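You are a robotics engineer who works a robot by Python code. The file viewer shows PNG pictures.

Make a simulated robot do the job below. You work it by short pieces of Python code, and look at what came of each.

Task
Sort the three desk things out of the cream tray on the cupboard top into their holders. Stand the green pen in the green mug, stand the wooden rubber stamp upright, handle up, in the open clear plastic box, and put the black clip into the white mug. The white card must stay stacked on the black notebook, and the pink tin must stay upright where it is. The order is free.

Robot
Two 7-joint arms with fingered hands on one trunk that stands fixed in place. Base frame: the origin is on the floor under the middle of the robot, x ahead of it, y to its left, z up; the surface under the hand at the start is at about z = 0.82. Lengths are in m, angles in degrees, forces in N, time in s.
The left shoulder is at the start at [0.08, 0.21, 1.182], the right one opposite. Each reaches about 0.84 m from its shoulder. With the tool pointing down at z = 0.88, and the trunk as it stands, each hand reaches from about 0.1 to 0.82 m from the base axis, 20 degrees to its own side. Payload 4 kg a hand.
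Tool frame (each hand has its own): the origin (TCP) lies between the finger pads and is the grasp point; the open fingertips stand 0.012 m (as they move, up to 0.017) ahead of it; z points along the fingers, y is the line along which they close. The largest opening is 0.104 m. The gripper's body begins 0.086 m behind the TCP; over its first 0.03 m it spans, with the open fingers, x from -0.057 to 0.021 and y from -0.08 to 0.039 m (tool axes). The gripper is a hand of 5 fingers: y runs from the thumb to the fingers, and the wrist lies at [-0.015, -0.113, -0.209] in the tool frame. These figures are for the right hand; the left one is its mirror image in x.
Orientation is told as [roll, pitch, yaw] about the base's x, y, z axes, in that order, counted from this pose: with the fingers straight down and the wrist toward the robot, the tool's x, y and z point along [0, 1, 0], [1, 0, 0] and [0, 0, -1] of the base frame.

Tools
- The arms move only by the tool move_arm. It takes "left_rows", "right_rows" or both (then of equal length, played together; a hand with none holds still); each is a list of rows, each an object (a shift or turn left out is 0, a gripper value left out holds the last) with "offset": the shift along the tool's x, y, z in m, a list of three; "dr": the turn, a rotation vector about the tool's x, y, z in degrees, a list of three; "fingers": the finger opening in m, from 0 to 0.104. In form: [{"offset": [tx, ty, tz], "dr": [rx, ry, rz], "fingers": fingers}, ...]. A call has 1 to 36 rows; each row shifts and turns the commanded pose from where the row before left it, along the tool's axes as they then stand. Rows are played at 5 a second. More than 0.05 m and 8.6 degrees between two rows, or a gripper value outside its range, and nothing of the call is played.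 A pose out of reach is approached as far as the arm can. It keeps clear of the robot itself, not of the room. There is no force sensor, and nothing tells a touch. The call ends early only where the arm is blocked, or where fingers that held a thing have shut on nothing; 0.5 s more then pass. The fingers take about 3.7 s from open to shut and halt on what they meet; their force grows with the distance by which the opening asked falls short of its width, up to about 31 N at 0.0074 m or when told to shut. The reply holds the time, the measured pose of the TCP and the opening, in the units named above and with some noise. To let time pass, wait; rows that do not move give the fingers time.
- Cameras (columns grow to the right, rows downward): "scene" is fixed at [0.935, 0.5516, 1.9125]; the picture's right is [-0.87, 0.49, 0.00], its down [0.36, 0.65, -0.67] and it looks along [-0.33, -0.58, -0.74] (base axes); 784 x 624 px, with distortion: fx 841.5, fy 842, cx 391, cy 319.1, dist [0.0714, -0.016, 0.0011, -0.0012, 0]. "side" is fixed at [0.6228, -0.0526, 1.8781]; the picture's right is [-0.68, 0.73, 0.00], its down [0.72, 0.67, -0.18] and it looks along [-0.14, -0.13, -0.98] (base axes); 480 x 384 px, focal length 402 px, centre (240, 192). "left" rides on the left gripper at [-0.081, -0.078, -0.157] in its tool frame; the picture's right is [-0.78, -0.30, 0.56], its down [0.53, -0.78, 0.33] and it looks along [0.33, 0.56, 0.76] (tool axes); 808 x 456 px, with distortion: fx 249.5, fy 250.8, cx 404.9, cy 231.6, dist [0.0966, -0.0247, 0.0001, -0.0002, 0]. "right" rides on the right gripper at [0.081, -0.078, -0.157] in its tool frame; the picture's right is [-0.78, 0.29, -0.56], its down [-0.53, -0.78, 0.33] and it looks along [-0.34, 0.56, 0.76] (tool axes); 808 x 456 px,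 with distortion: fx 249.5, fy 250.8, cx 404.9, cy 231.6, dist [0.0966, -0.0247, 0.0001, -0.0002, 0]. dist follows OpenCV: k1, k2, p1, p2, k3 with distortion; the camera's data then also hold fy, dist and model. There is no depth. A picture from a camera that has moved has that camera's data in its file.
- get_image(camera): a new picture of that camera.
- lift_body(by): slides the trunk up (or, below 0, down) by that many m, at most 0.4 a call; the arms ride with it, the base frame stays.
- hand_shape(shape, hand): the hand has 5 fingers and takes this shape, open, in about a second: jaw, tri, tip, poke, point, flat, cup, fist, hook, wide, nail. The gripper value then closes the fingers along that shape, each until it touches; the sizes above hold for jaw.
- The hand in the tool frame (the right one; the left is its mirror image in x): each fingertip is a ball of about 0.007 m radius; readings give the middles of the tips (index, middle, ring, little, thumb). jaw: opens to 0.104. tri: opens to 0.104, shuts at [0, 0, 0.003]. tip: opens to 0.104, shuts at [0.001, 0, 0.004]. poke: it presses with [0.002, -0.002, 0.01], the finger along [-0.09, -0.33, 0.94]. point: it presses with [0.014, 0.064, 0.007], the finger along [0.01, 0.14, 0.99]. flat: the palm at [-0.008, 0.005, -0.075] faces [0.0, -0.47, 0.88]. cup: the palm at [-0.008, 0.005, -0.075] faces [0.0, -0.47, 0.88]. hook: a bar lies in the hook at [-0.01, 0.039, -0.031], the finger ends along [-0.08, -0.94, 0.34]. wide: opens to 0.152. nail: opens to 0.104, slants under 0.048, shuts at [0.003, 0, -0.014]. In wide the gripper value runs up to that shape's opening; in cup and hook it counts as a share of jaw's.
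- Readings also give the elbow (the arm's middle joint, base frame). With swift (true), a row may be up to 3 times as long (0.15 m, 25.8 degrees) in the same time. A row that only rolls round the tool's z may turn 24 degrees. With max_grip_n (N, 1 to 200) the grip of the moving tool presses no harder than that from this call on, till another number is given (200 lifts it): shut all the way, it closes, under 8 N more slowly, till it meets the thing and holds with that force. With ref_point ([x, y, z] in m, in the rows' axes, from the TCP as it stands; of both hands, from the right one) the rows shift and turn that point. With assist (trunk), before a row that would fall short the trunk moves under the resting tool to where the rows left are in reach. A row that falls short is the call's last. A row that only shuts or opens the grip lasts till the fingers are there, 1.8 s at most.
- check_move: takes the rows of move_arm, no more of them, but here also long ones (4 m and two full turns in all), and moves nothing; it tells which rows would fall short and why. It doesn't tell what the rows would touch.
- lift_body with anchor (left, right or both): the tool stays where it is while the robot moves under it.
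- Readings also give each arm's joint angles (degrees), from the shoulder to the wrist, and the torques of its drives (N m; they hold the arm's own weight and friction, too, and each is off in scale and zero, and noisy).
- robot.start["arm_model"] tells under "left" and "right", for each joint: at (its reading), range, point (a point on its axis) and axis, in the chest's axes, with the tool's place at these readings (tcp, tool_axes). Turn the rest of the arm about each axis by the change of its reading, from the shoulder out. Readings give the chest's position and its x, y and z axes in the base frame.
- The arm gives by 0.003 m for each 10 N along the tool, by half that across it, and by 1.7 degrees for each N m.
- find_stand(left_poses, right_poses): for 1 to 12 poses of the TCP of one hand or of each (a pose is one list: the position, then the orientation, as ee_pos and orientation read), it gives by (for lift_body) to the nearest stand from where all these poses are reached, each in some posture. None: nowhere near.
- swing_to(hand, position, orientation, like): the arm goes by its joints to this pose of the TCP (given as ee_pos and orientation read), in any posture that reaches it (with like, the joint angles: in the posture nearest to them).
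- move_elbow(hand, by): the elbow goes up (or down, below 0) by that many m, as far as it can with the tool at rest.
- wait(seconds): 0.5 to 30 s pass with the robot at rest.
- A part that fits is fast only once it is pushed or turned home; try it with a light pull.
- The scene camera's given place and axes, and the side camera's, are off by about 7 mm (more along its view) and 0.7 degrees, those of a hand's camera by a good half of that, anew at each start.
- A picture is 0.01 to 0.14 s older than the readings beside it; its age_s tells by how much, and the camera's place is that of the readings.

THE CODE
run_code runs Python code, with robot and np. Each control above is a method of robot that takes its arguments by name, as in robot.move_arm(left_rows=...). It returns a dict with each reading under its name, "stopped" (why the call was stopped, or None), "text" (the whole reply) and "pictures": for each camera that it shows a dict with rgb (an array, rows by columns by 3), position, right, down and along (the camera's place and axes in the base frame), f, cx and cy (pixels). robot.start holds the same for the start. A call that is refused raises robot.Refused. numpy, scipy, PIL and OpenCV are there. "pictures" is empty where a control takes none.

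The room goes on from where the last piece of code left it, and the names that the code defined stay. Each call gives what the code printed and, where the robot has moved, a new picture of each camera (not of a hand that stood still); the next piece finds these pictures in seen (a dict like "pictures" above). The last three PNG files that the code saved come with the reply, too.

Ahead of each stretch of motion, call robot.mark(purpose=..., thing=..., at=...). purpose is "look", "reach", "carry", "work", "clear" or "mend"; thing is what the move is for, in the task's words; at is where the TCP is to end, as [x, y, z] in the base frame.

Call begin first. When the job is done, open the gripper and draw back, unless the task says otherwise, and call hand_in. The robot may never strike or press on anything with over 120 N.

Request:
begin()

```text
The code runs in /workdir/runs/start0.
time: 0.0
left_ee_pos: [0.5272, 0.0819, 1.1226]
left_orientation: [0.1, 0.1, 0.0]
left_opening: 0.1038
left_shape: jaw
left_fingertips: [[-0.0058, 0.058, 0.0023], [0.0107, 0.0593, 0.0043], [0.0281, 0.0597, -0.0001], [0.0427, 0.0568, -0.0182], [0.0, -0.0593, 0.0023]]
left_joint angles: [-38.1, 70.4, 24.9, 93.9, -40.5, -115.4, -11.6]
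left_joint torques: [-0.39, 15.81, -2.4, 3.17, 0.33, 0.77, 0.02]
left_elbow: [0.2941, 0.0323, 1.0655]
right_ee_pos: [0.4353, -0.4016, 1.1965]
right_orientation: [0.1, 0.2, 0.2]
right_opening: 0.1039
right_shape: jaw
right_fingertips: [[0.0059, 0.0585, 0.003], [-0.0111, 0.0585, 0.0034], [-0.028, 0.059, -0.0003], [-0.0432, 0.0569, -0.0194], [-0.0003, -0.0588, 0.0021]]
right_joint angles: [66.3, 86.4, -29.4, 92.2, 72.3, -114.8, 11.5]
right_joint torques: [0.32, 8.78, 5.77, 1.28, -0.02, 1.0, 0.02]
right_elbow: [0.19, -0.4861, 1.1476]
trunk travel left (down, up): [-0.557, 0.283]
chest position: [0.0028, -0.002, 1.1818]
chest axes: [[1.0, 0.0004, -0.0025], [-0.0004, 1.0, 0.0016], [0.0025, -0.0016, 1.0]]
at 0 s; pictures: scene, right, left, side
```

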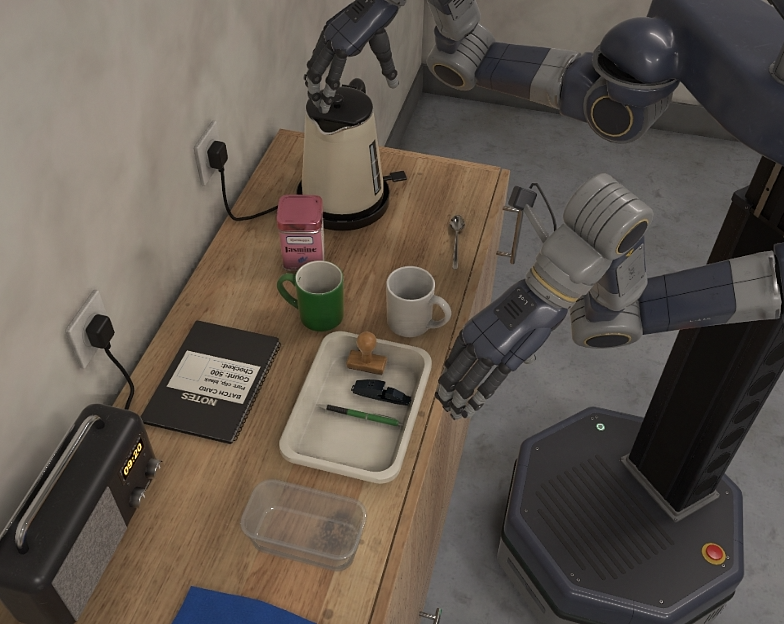

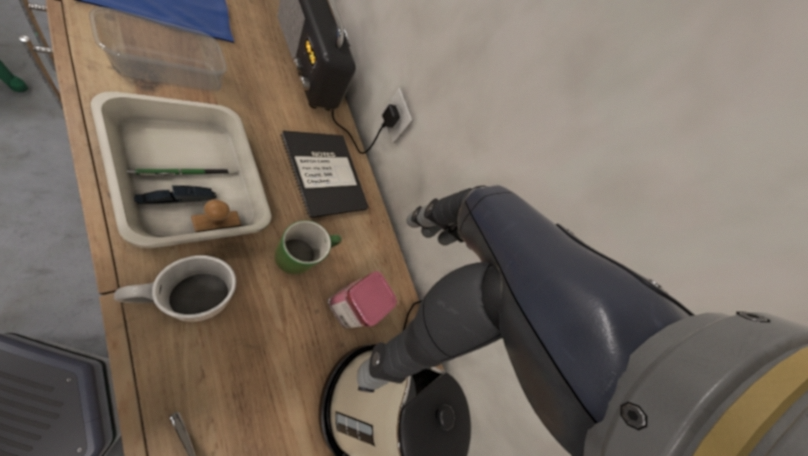

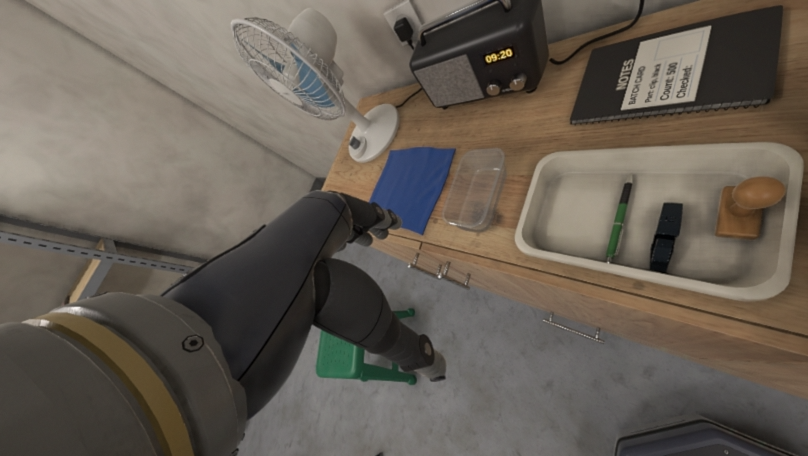

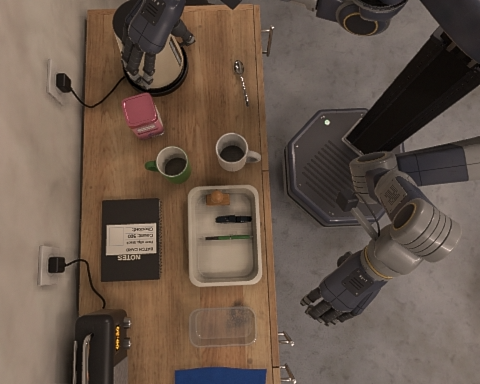

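```python
import cv2, json
from PIL import Image
S=robot.start
print(S.keys())
for k,v in S['pictures'].items():
    print(k,{a:(b if a!='rgb' else b.shape) for a,b in v.items()})
print(S['arm_model'])
P0=S['pictures']
def crop(p,box,s,name):
    im=Image.fromarray(p['rgb']).crop(box)
    im=im.resize((im.width*s,im.height*s),Image.BICUBIC); im.save(name)
crop(P0['scene'],(230,240,480,580),4,'a.png')
crop(P0['side'],(130,120,290,360),6,'b.png')
crop(P0['left'],(430,120,808,320),4,'c.png')
```

```text
dict_keys(['stopped', 'text', 'time', 'left_ee_pos', 'left_orientation', 'left_opening', 'left_shape', 'left_fingertips', 'left_joint angles', 'left_joint torques', 'left_elbow', 'right_ee_pos', 'right_orientation', 'right_opening', 'right_shape', 'right_fingertips', 'right_joint angles', 'right_joint torques', 'right_elbow', 'trunk travel left (down, up)', 'chest position', 'chest axes', 'pictures', 'arm_model'])
scene {'position': array([0.935 , 0.5516, 1.9125]), 'right': array([-0.8722,  0.4891,  0.    ]), 'down': array([ 0.364,  0.649, -0.668]), 'along': array([-0.3268, -0.5827, -0.7441]), 'f': 841.5, 'cx': 391.0, 'cy': 319.1, 'fy': 842.0, 'dist': array([ 0.0714, -0.016 ,  0.0011, -0.0012,  0.    ]), 'model': 'radial', 'age_s': 0.131, 'rgb': (624, 784, 3)}
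right {'position': array([ 0.3585, -0.3203,  1.3555]), 'right': array([ 0.2977, -0.7771,  0.5547]), 'down': array([-0.777 , -0.5347, -0.3322]), 'along': array([ 0.5548, -0.3321, -0.7629]), 'f': 249.5, 'cx': 404.9, 'cy': 231.6, 'fy': 250.8, 'dist': array([ 0.0966, -0.0247,  0.0001, -0.0002,  0.    ]), 'model': 'radial', 'age_s': 0.131, 'rgb': (456, 808, 3)}
left {'position': array([4.4840e-01, 2.0000e-04, 1.2792e+00]), 'right': array([-0.2954, -0.7756, -0.5578]), 'down': array([-0.7773,  0.5346, -0.3317]), 'along': array([ 0.5555,  0.3356, -0.7608]), 'f': 249.5, 'cx': 404.9, 'cy': 231.6, 'fy': 250.8, 'dist': array([ 0.0966, -0.0247,  0.0001, -0.0002,  0.    ]), 'model': 'radial', 'age_s': 0.118, 'rgb': (456, 808, 3)}
side {'position': array([ 0.6228, -0.0526,  1.8781]), 'right': array([-0.6782,  0.7349,  0.    ]), 'down': array([ 0.7222,  0.6665, -0.1849]), 'along': array([-0.1359, -0.1254, -0.9828]), 'f': 402.1, 'cx': 240.0, 'cy': 192.0, 'age_s': 0.116, 'rgb': (384, 480, 3)}
{'left': {'at': [-38.13, 70.43, 24.85, 93.93, -40.51, -115.44, -11.61], 'range': [[-107.0, 107.0], [-66.0, 124.0], [-147.0, 147.0], [2.0, 147.0], [-164.0, 164.0], [-115.0, 115.0], [-172.0, 172.0]], 'point': [[0.0768, 0.212, 0.07], [0.077, 0.2119, 0.0], [0.1438, 0.1595, -0.0299], [0.2897, 0.0343, -0.1168], [0.3169, 0.0634, -0.0272], [0.4075, 0.1009, 0.1517], [0.4499, 0.1008, 0.0959]], 'axis': [[-0.0025, 0.0016, 1.0], [-0.6174, -0.7866, -0.0003], [-0.742, 0.5823, 0.3322], [-0.4505, -0.8001, 0.3961], [-0.4445, -0.1838, -0.8767], [0.1605, -0.9792, 0.1239], [-0.605, 0.0016, 0.7963]], 'slides': [False, False, False, False, False, False, False], 'tcp': [0.5218, 0.0854, -0.0571], 'tool_axes': [[-0.0003, 1.0, -0.0022], [1.0, 0.0003, 0.0039], [0.0039, -0.0022, -1.0]]}, 'right': {'at': [66.28, 86.41, -29.41, 92.16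, 72.26, -114.83, 11.52], 'range': [[-107.0, 107.0], [-66.0, 124.0], [-147.0, 147.0], [2.0, 147.0], [-164.0, 164.0], [-115.0, 115.0], [-172.0, 172.0]], 'point': [[0.0768, -0.208, 0.0706], [0.077, -0.2081, 0.0006], [0.1131, -0.2904, -0.0048], [0.1881, -0.4853, -0.0348], [0.2233, -0.4495, 0.0494], [0.3158, -0.4121, 0.2273], [0.3582, -0.4122, 0.1716]], 'axis': [[0.0025, -0.0016, -1.0], [-0.9156, -0.4022, -0.0017], [0.4016, -0.9139, -0.0602], [-0.7865, -0.3778, 0.4886], [0.4538, 0.1833, 0.8721], [0.1595, -0.9795, 0.1229], [0.6051, -0.0014, -0.7961]], 'slides': [False, False, False, False, False, False, False], 'tcp': [0.4302, -0.3975, 0.0185], 'tool_axes': [[-0.0005, 1.0, -0.0021], [1.0, 0.0005, 0.0041], [0.0041, -0.0021, -1.0]]}}
at 0 s; pictures: a.png, b.png, c.png
```

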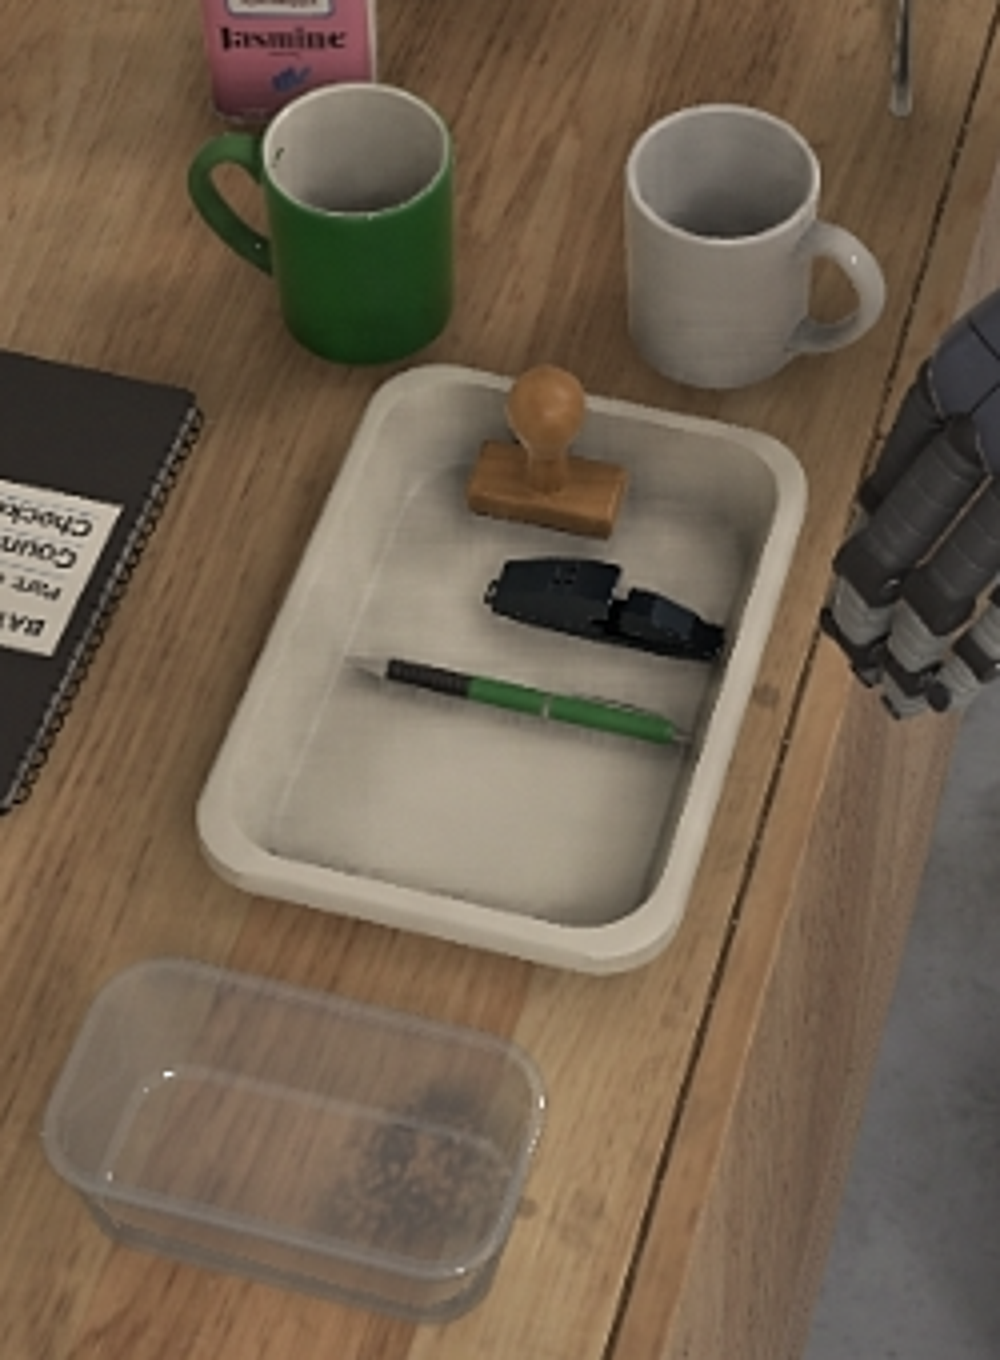

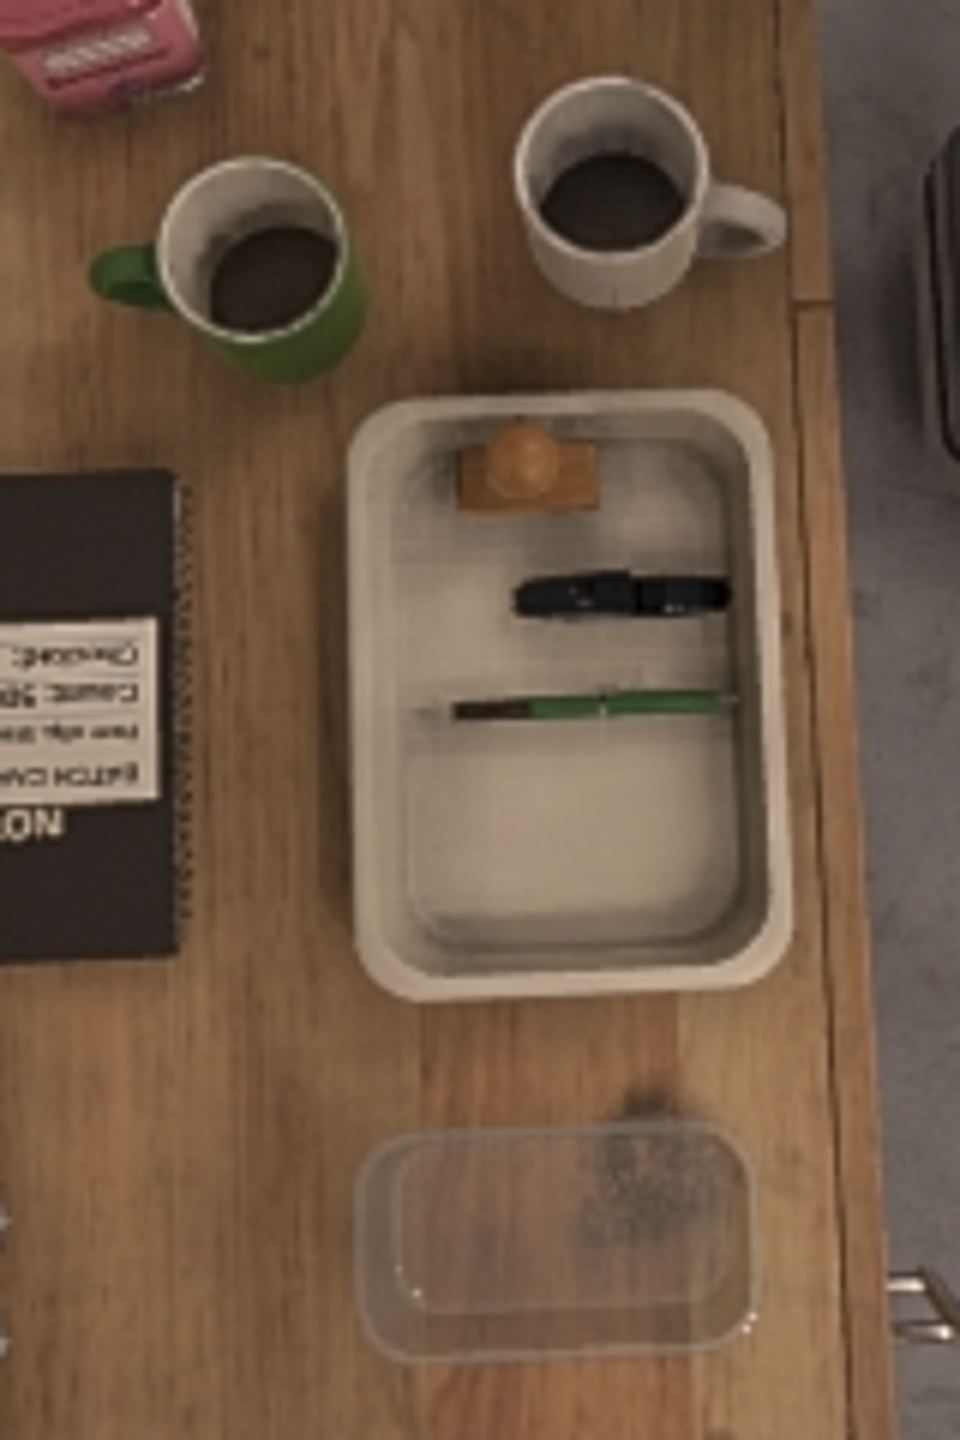

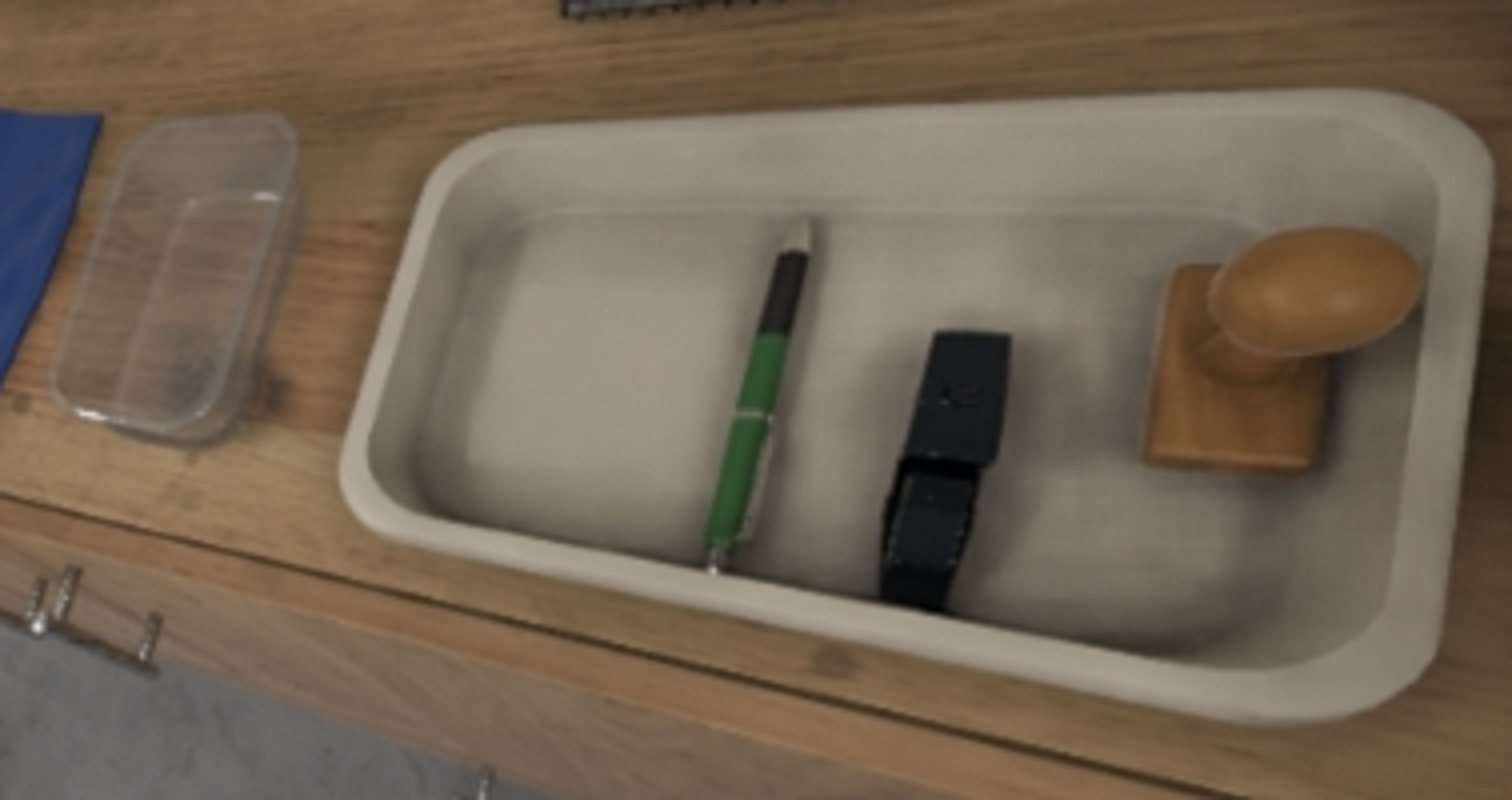

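```python
def grab(cam,n=6):
    ps=[]
    for i in range(n):
        r=robot.get_image(camera=cam); ps.append(r['pictures'][cam])
    p=dict(ps[-1]); p['rgb']=np.mean([q['rgb'].astype(float) for q in ps],0).round().astype(np.uint8)
    for k in ['position','right','down','along']:
        p[k]=np.mean([q[k] for q in ps],0)
    return p
A={c:grab(c) for c in ['scene','side','left','right']}
from PIL import ImageDraw
def crop(p,box,s,name,gam=1.0,step=10,marks=None):
    a=(255*(p['rgb']/255.)**gam).astype(np.uint8)
    im=Image.fromarray(a).crop(box)
    im=im.resize((im.width*s,im.height*s),Image.BICUBIC)
    d=ImageDraw.Draw(im)
    x0,y0,x1,y1=box
    for x in range((x0//step+1)*step,x1,step):
        X=(x-x0+0.5)*s; d.line([(X,0),(X,8)],fill=(255,255,0)); d.text((X+2,8),str(x),fill=(255,255,0))
        for y in range((y0//step+1)*step,y1,step):
            Y=(y-y0+0.5)*s; d.ellipse([X-1,Y-1,X+1,Y+1],fill=(0,255,255))
    for y in range((y0//step+1)*step,y1,step):
        Y=(y-y0+0.5)*s; d.line([(0,Y),(8,Y)],fill=(255,255,0)); d.text((10,Y-5),str(y),fill=(255,255,0))
    if marks is not None:
        for (u,v) in marks:
            X=(u-x0+0.5)*s;Y=(v-y0+0.5)*s; d.ellipse([X-2,Y-2,X+2,Y+2],fill=(255,0,0))
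    im.save(name)
crop(A['scene'],(300,315,440,445),9,'a.png',0.7)
crop(A['right'],(90,130,290,330),6,'b.png',0.7)
crop(A['left'],(590,150,808,290),7,'c.png',0.7)
print(robot.get_image(camera='side')['text'])
```

```text
taken
at 0 s; pictures: a.png, b.png, c.png
```

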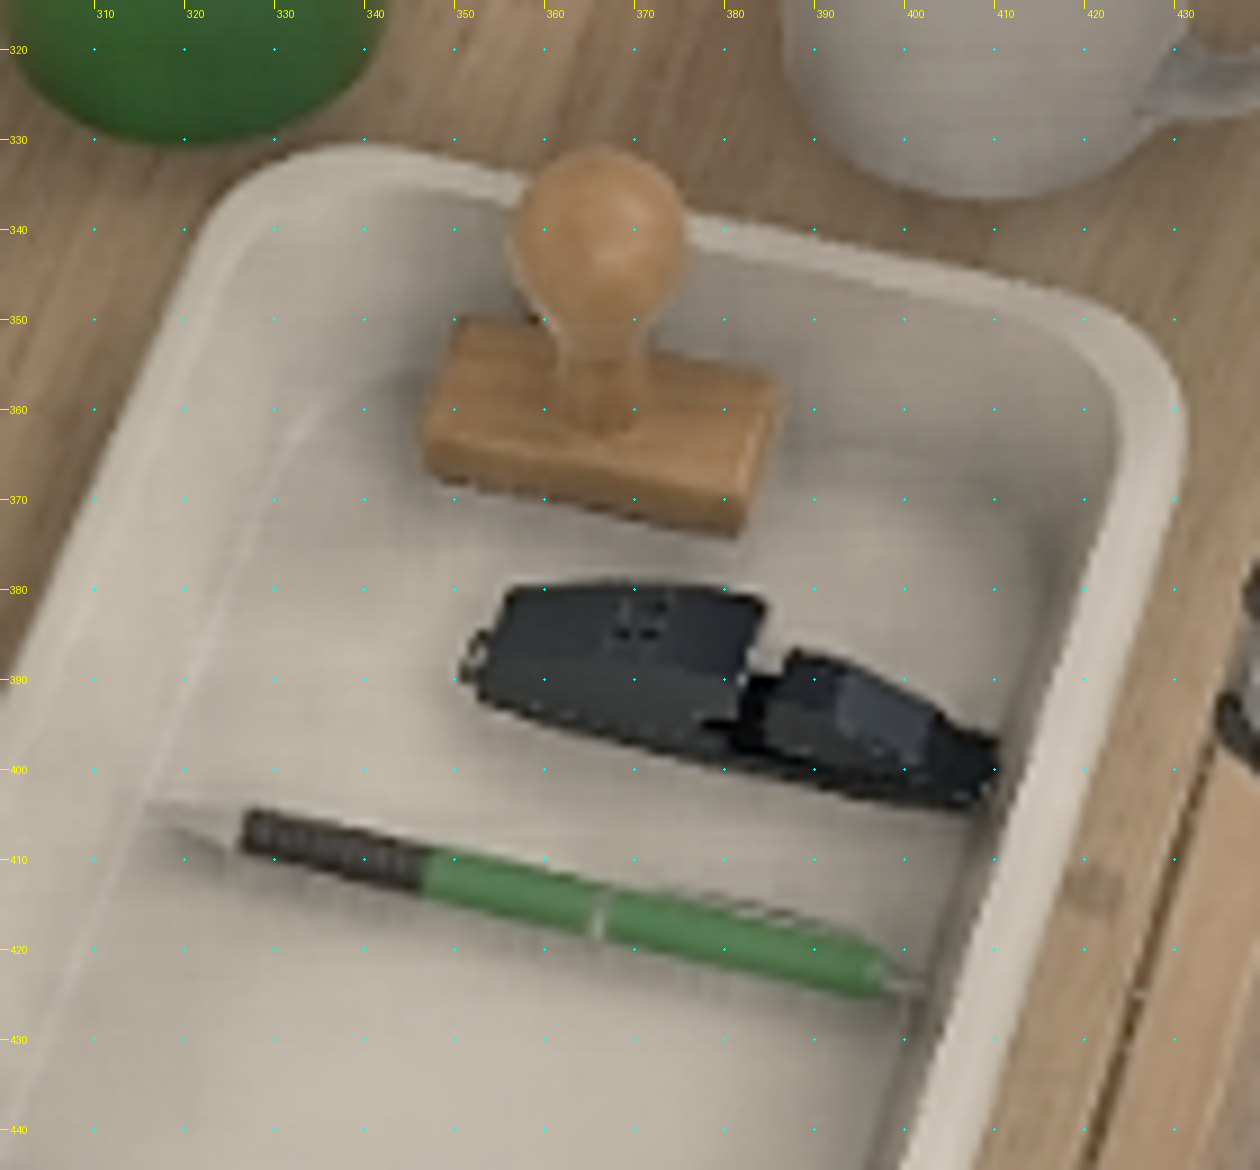

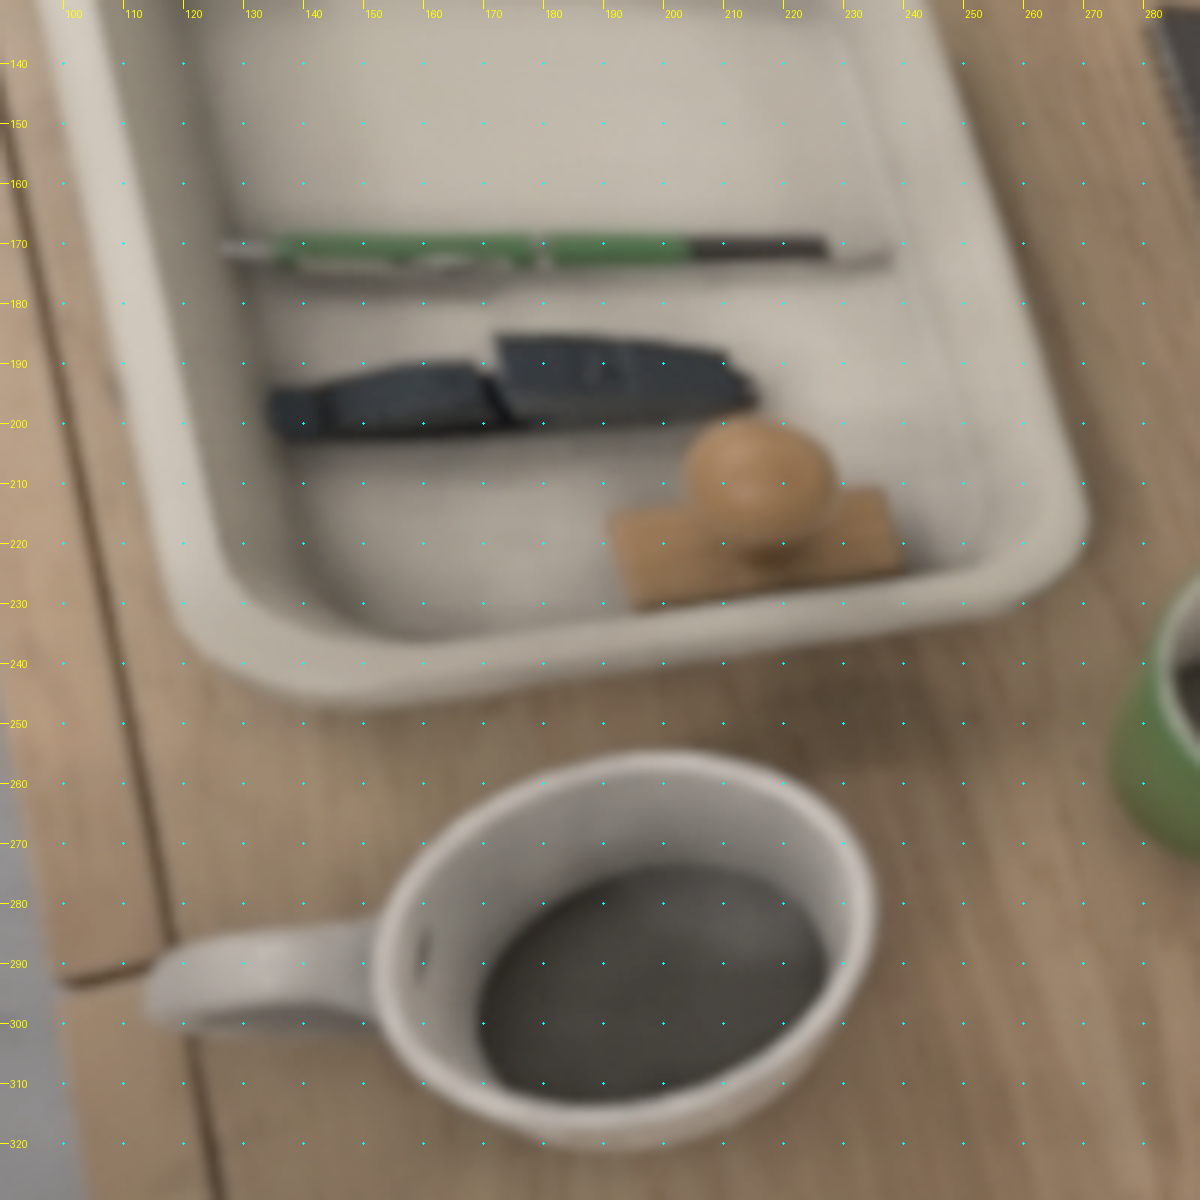

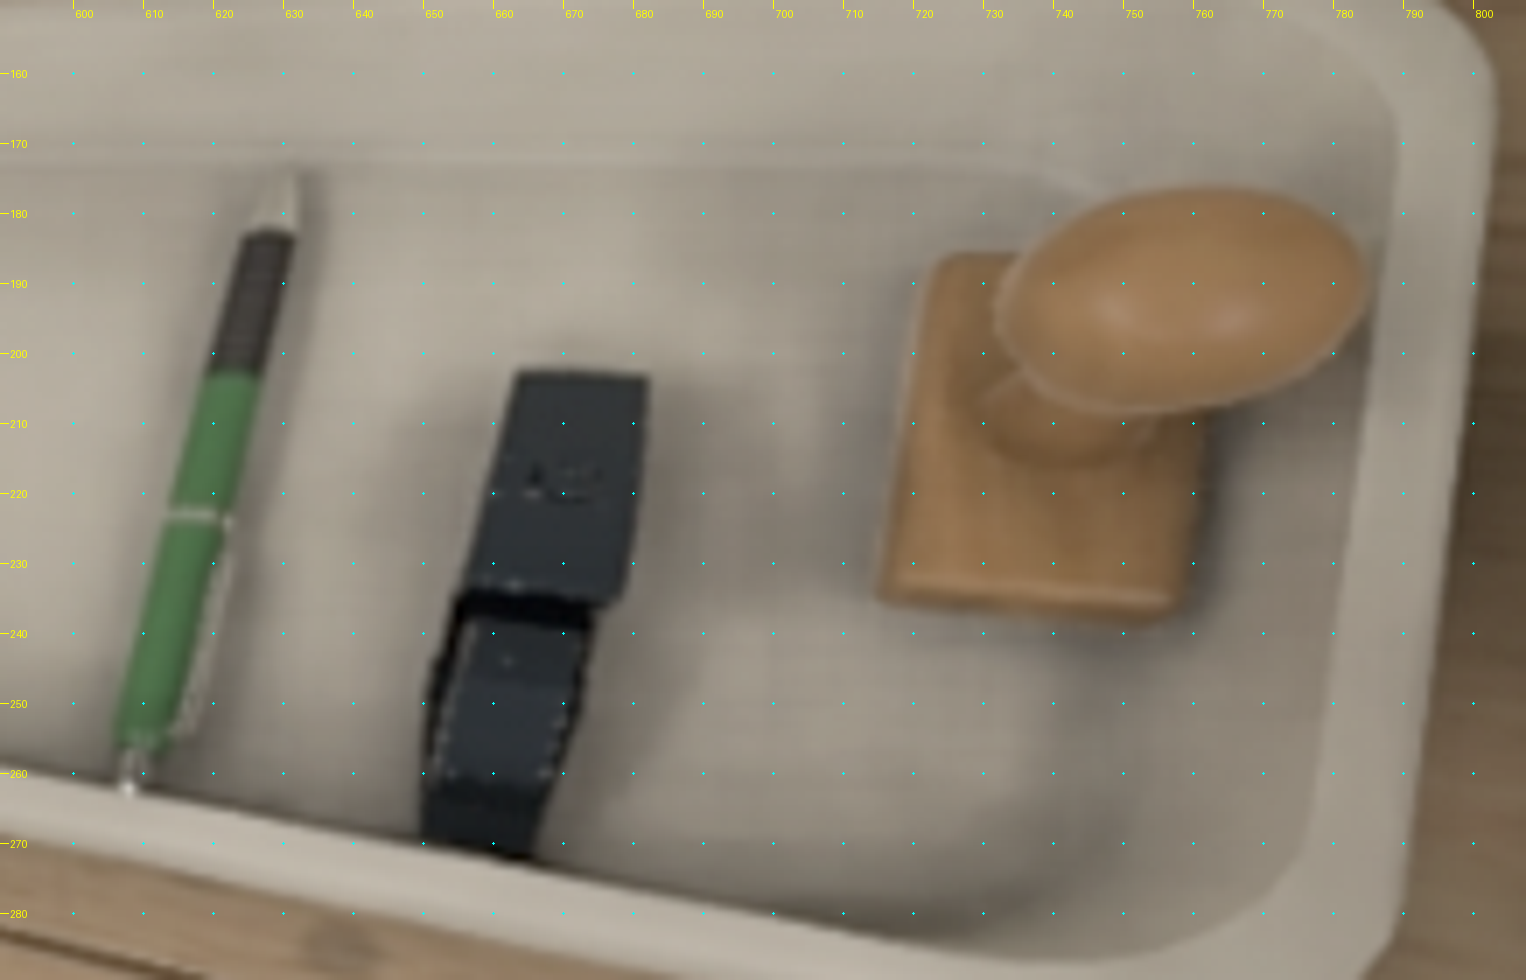

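```python
crop(A['scene'],(130,305,300,455),7,'a.png',0.7)
crop(A['right'],(265,115,410,340),6,'b.png',0.7)
crop(A['left'],(555,0,808,140),6,'c.png',0.7)
```

```text
at 0 s; pictures: a.png, b.png, c.png
```

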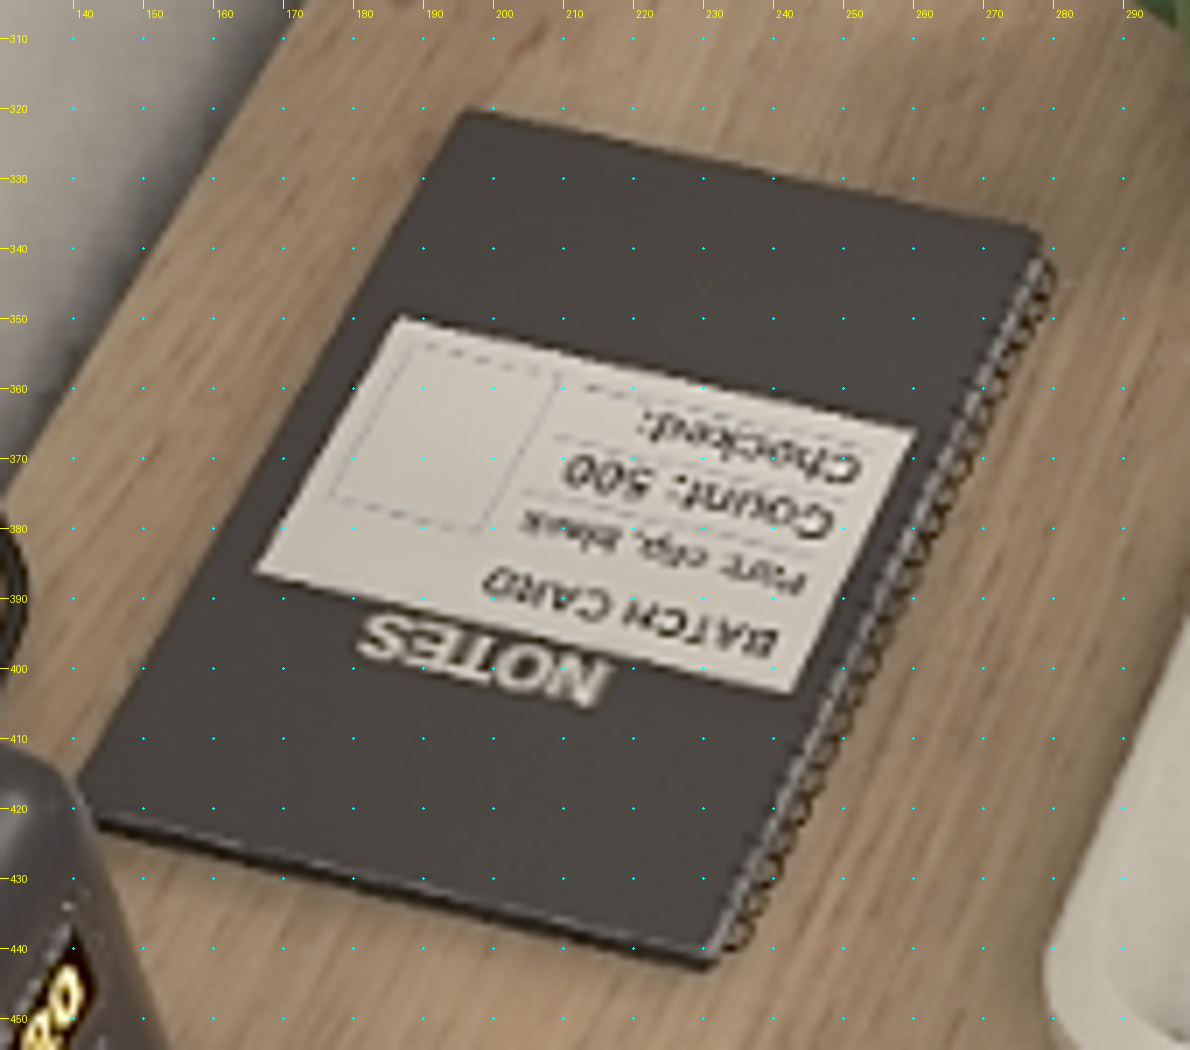

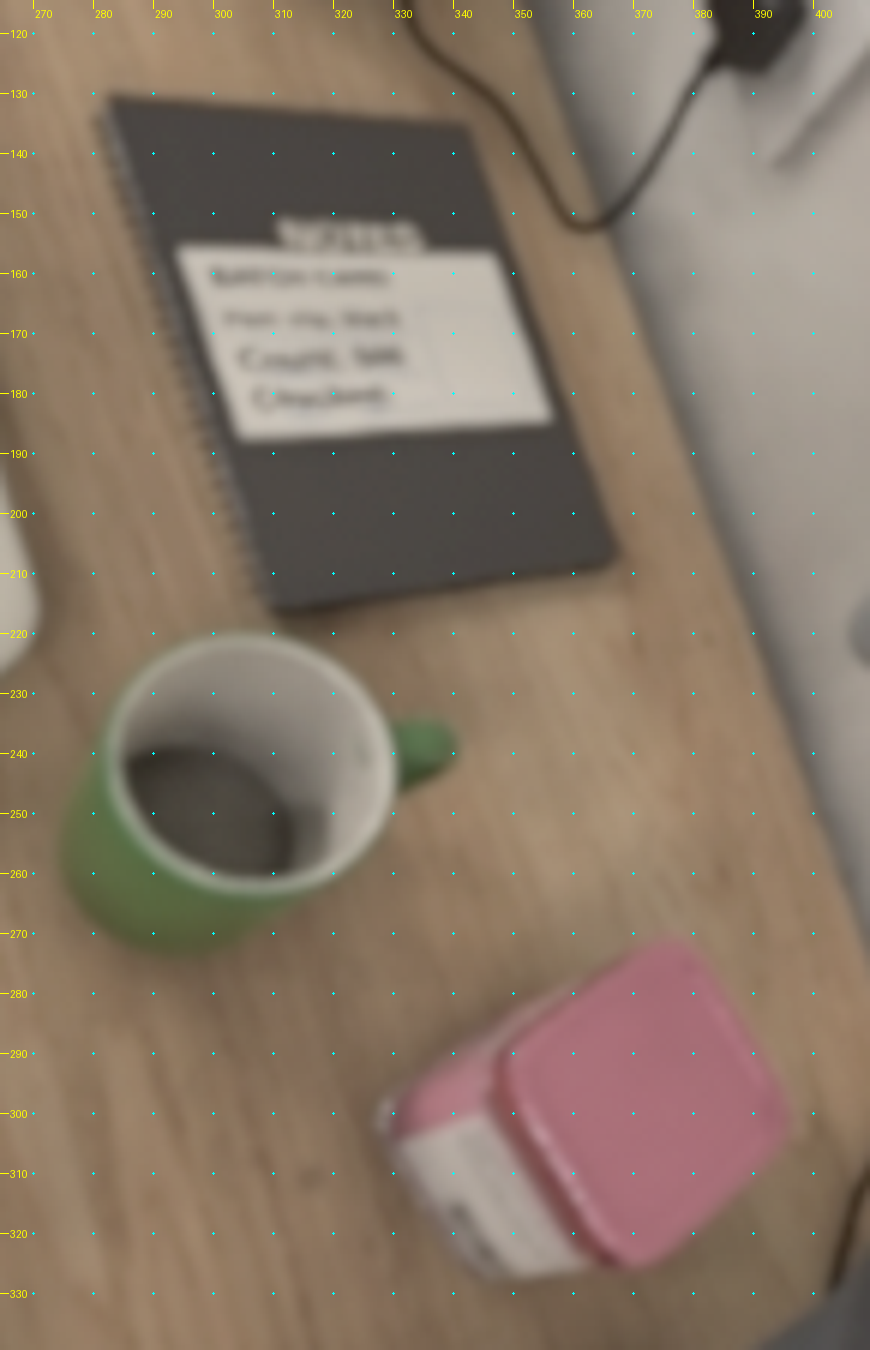

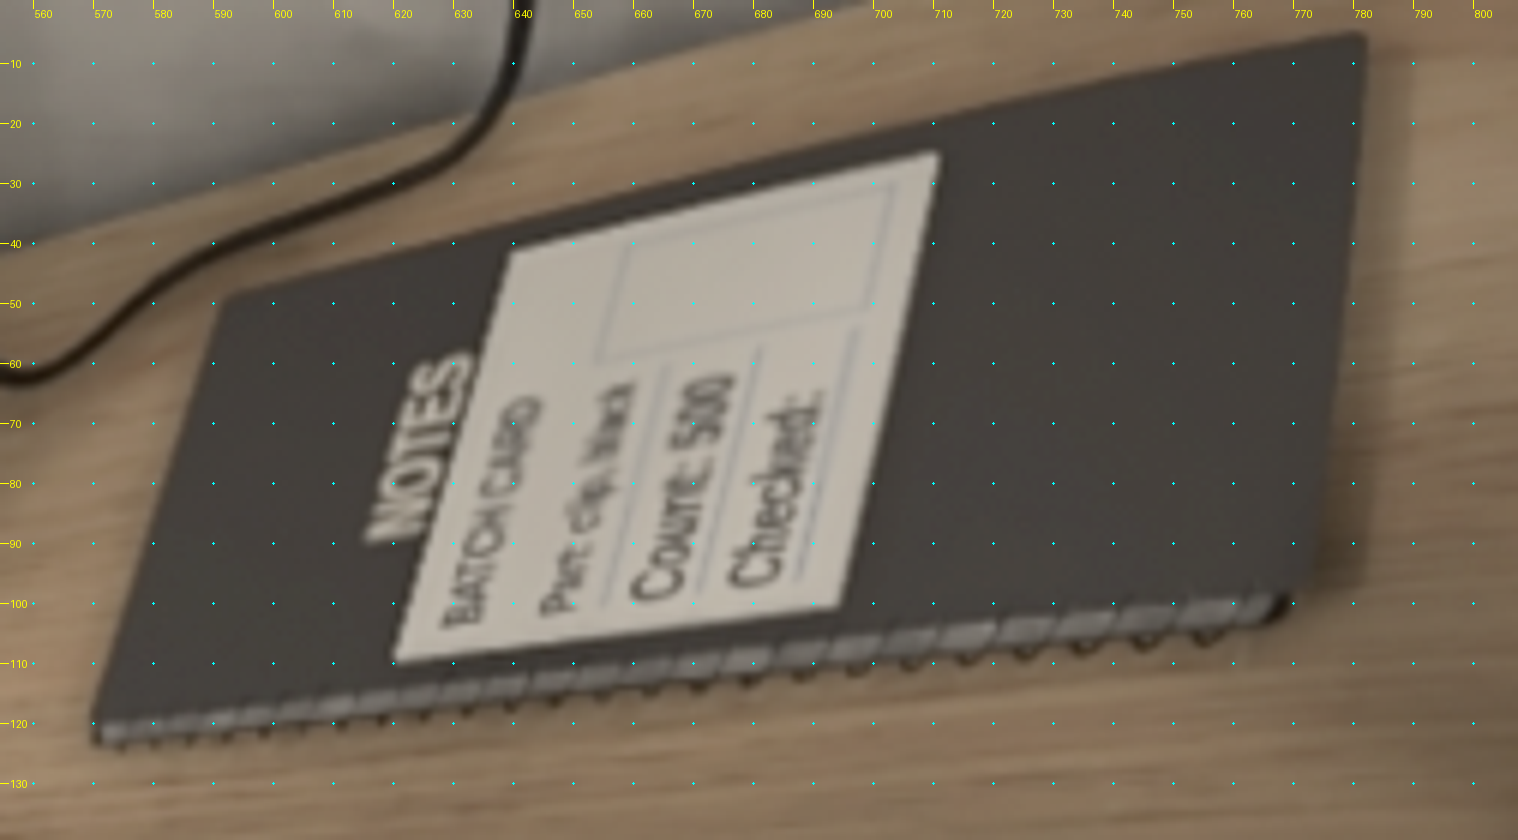

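```python
crop(A['side'],(90,185,180,295),10,'a.png',0.7)
crop(A['side'],(180,175,290,295),10,'b.png',0.7)
crop(A['side'],(115,85,280,195),8,'c.png',0.7)
```

```text
at 0 s; pictures: a.png, b.png, c.png
```

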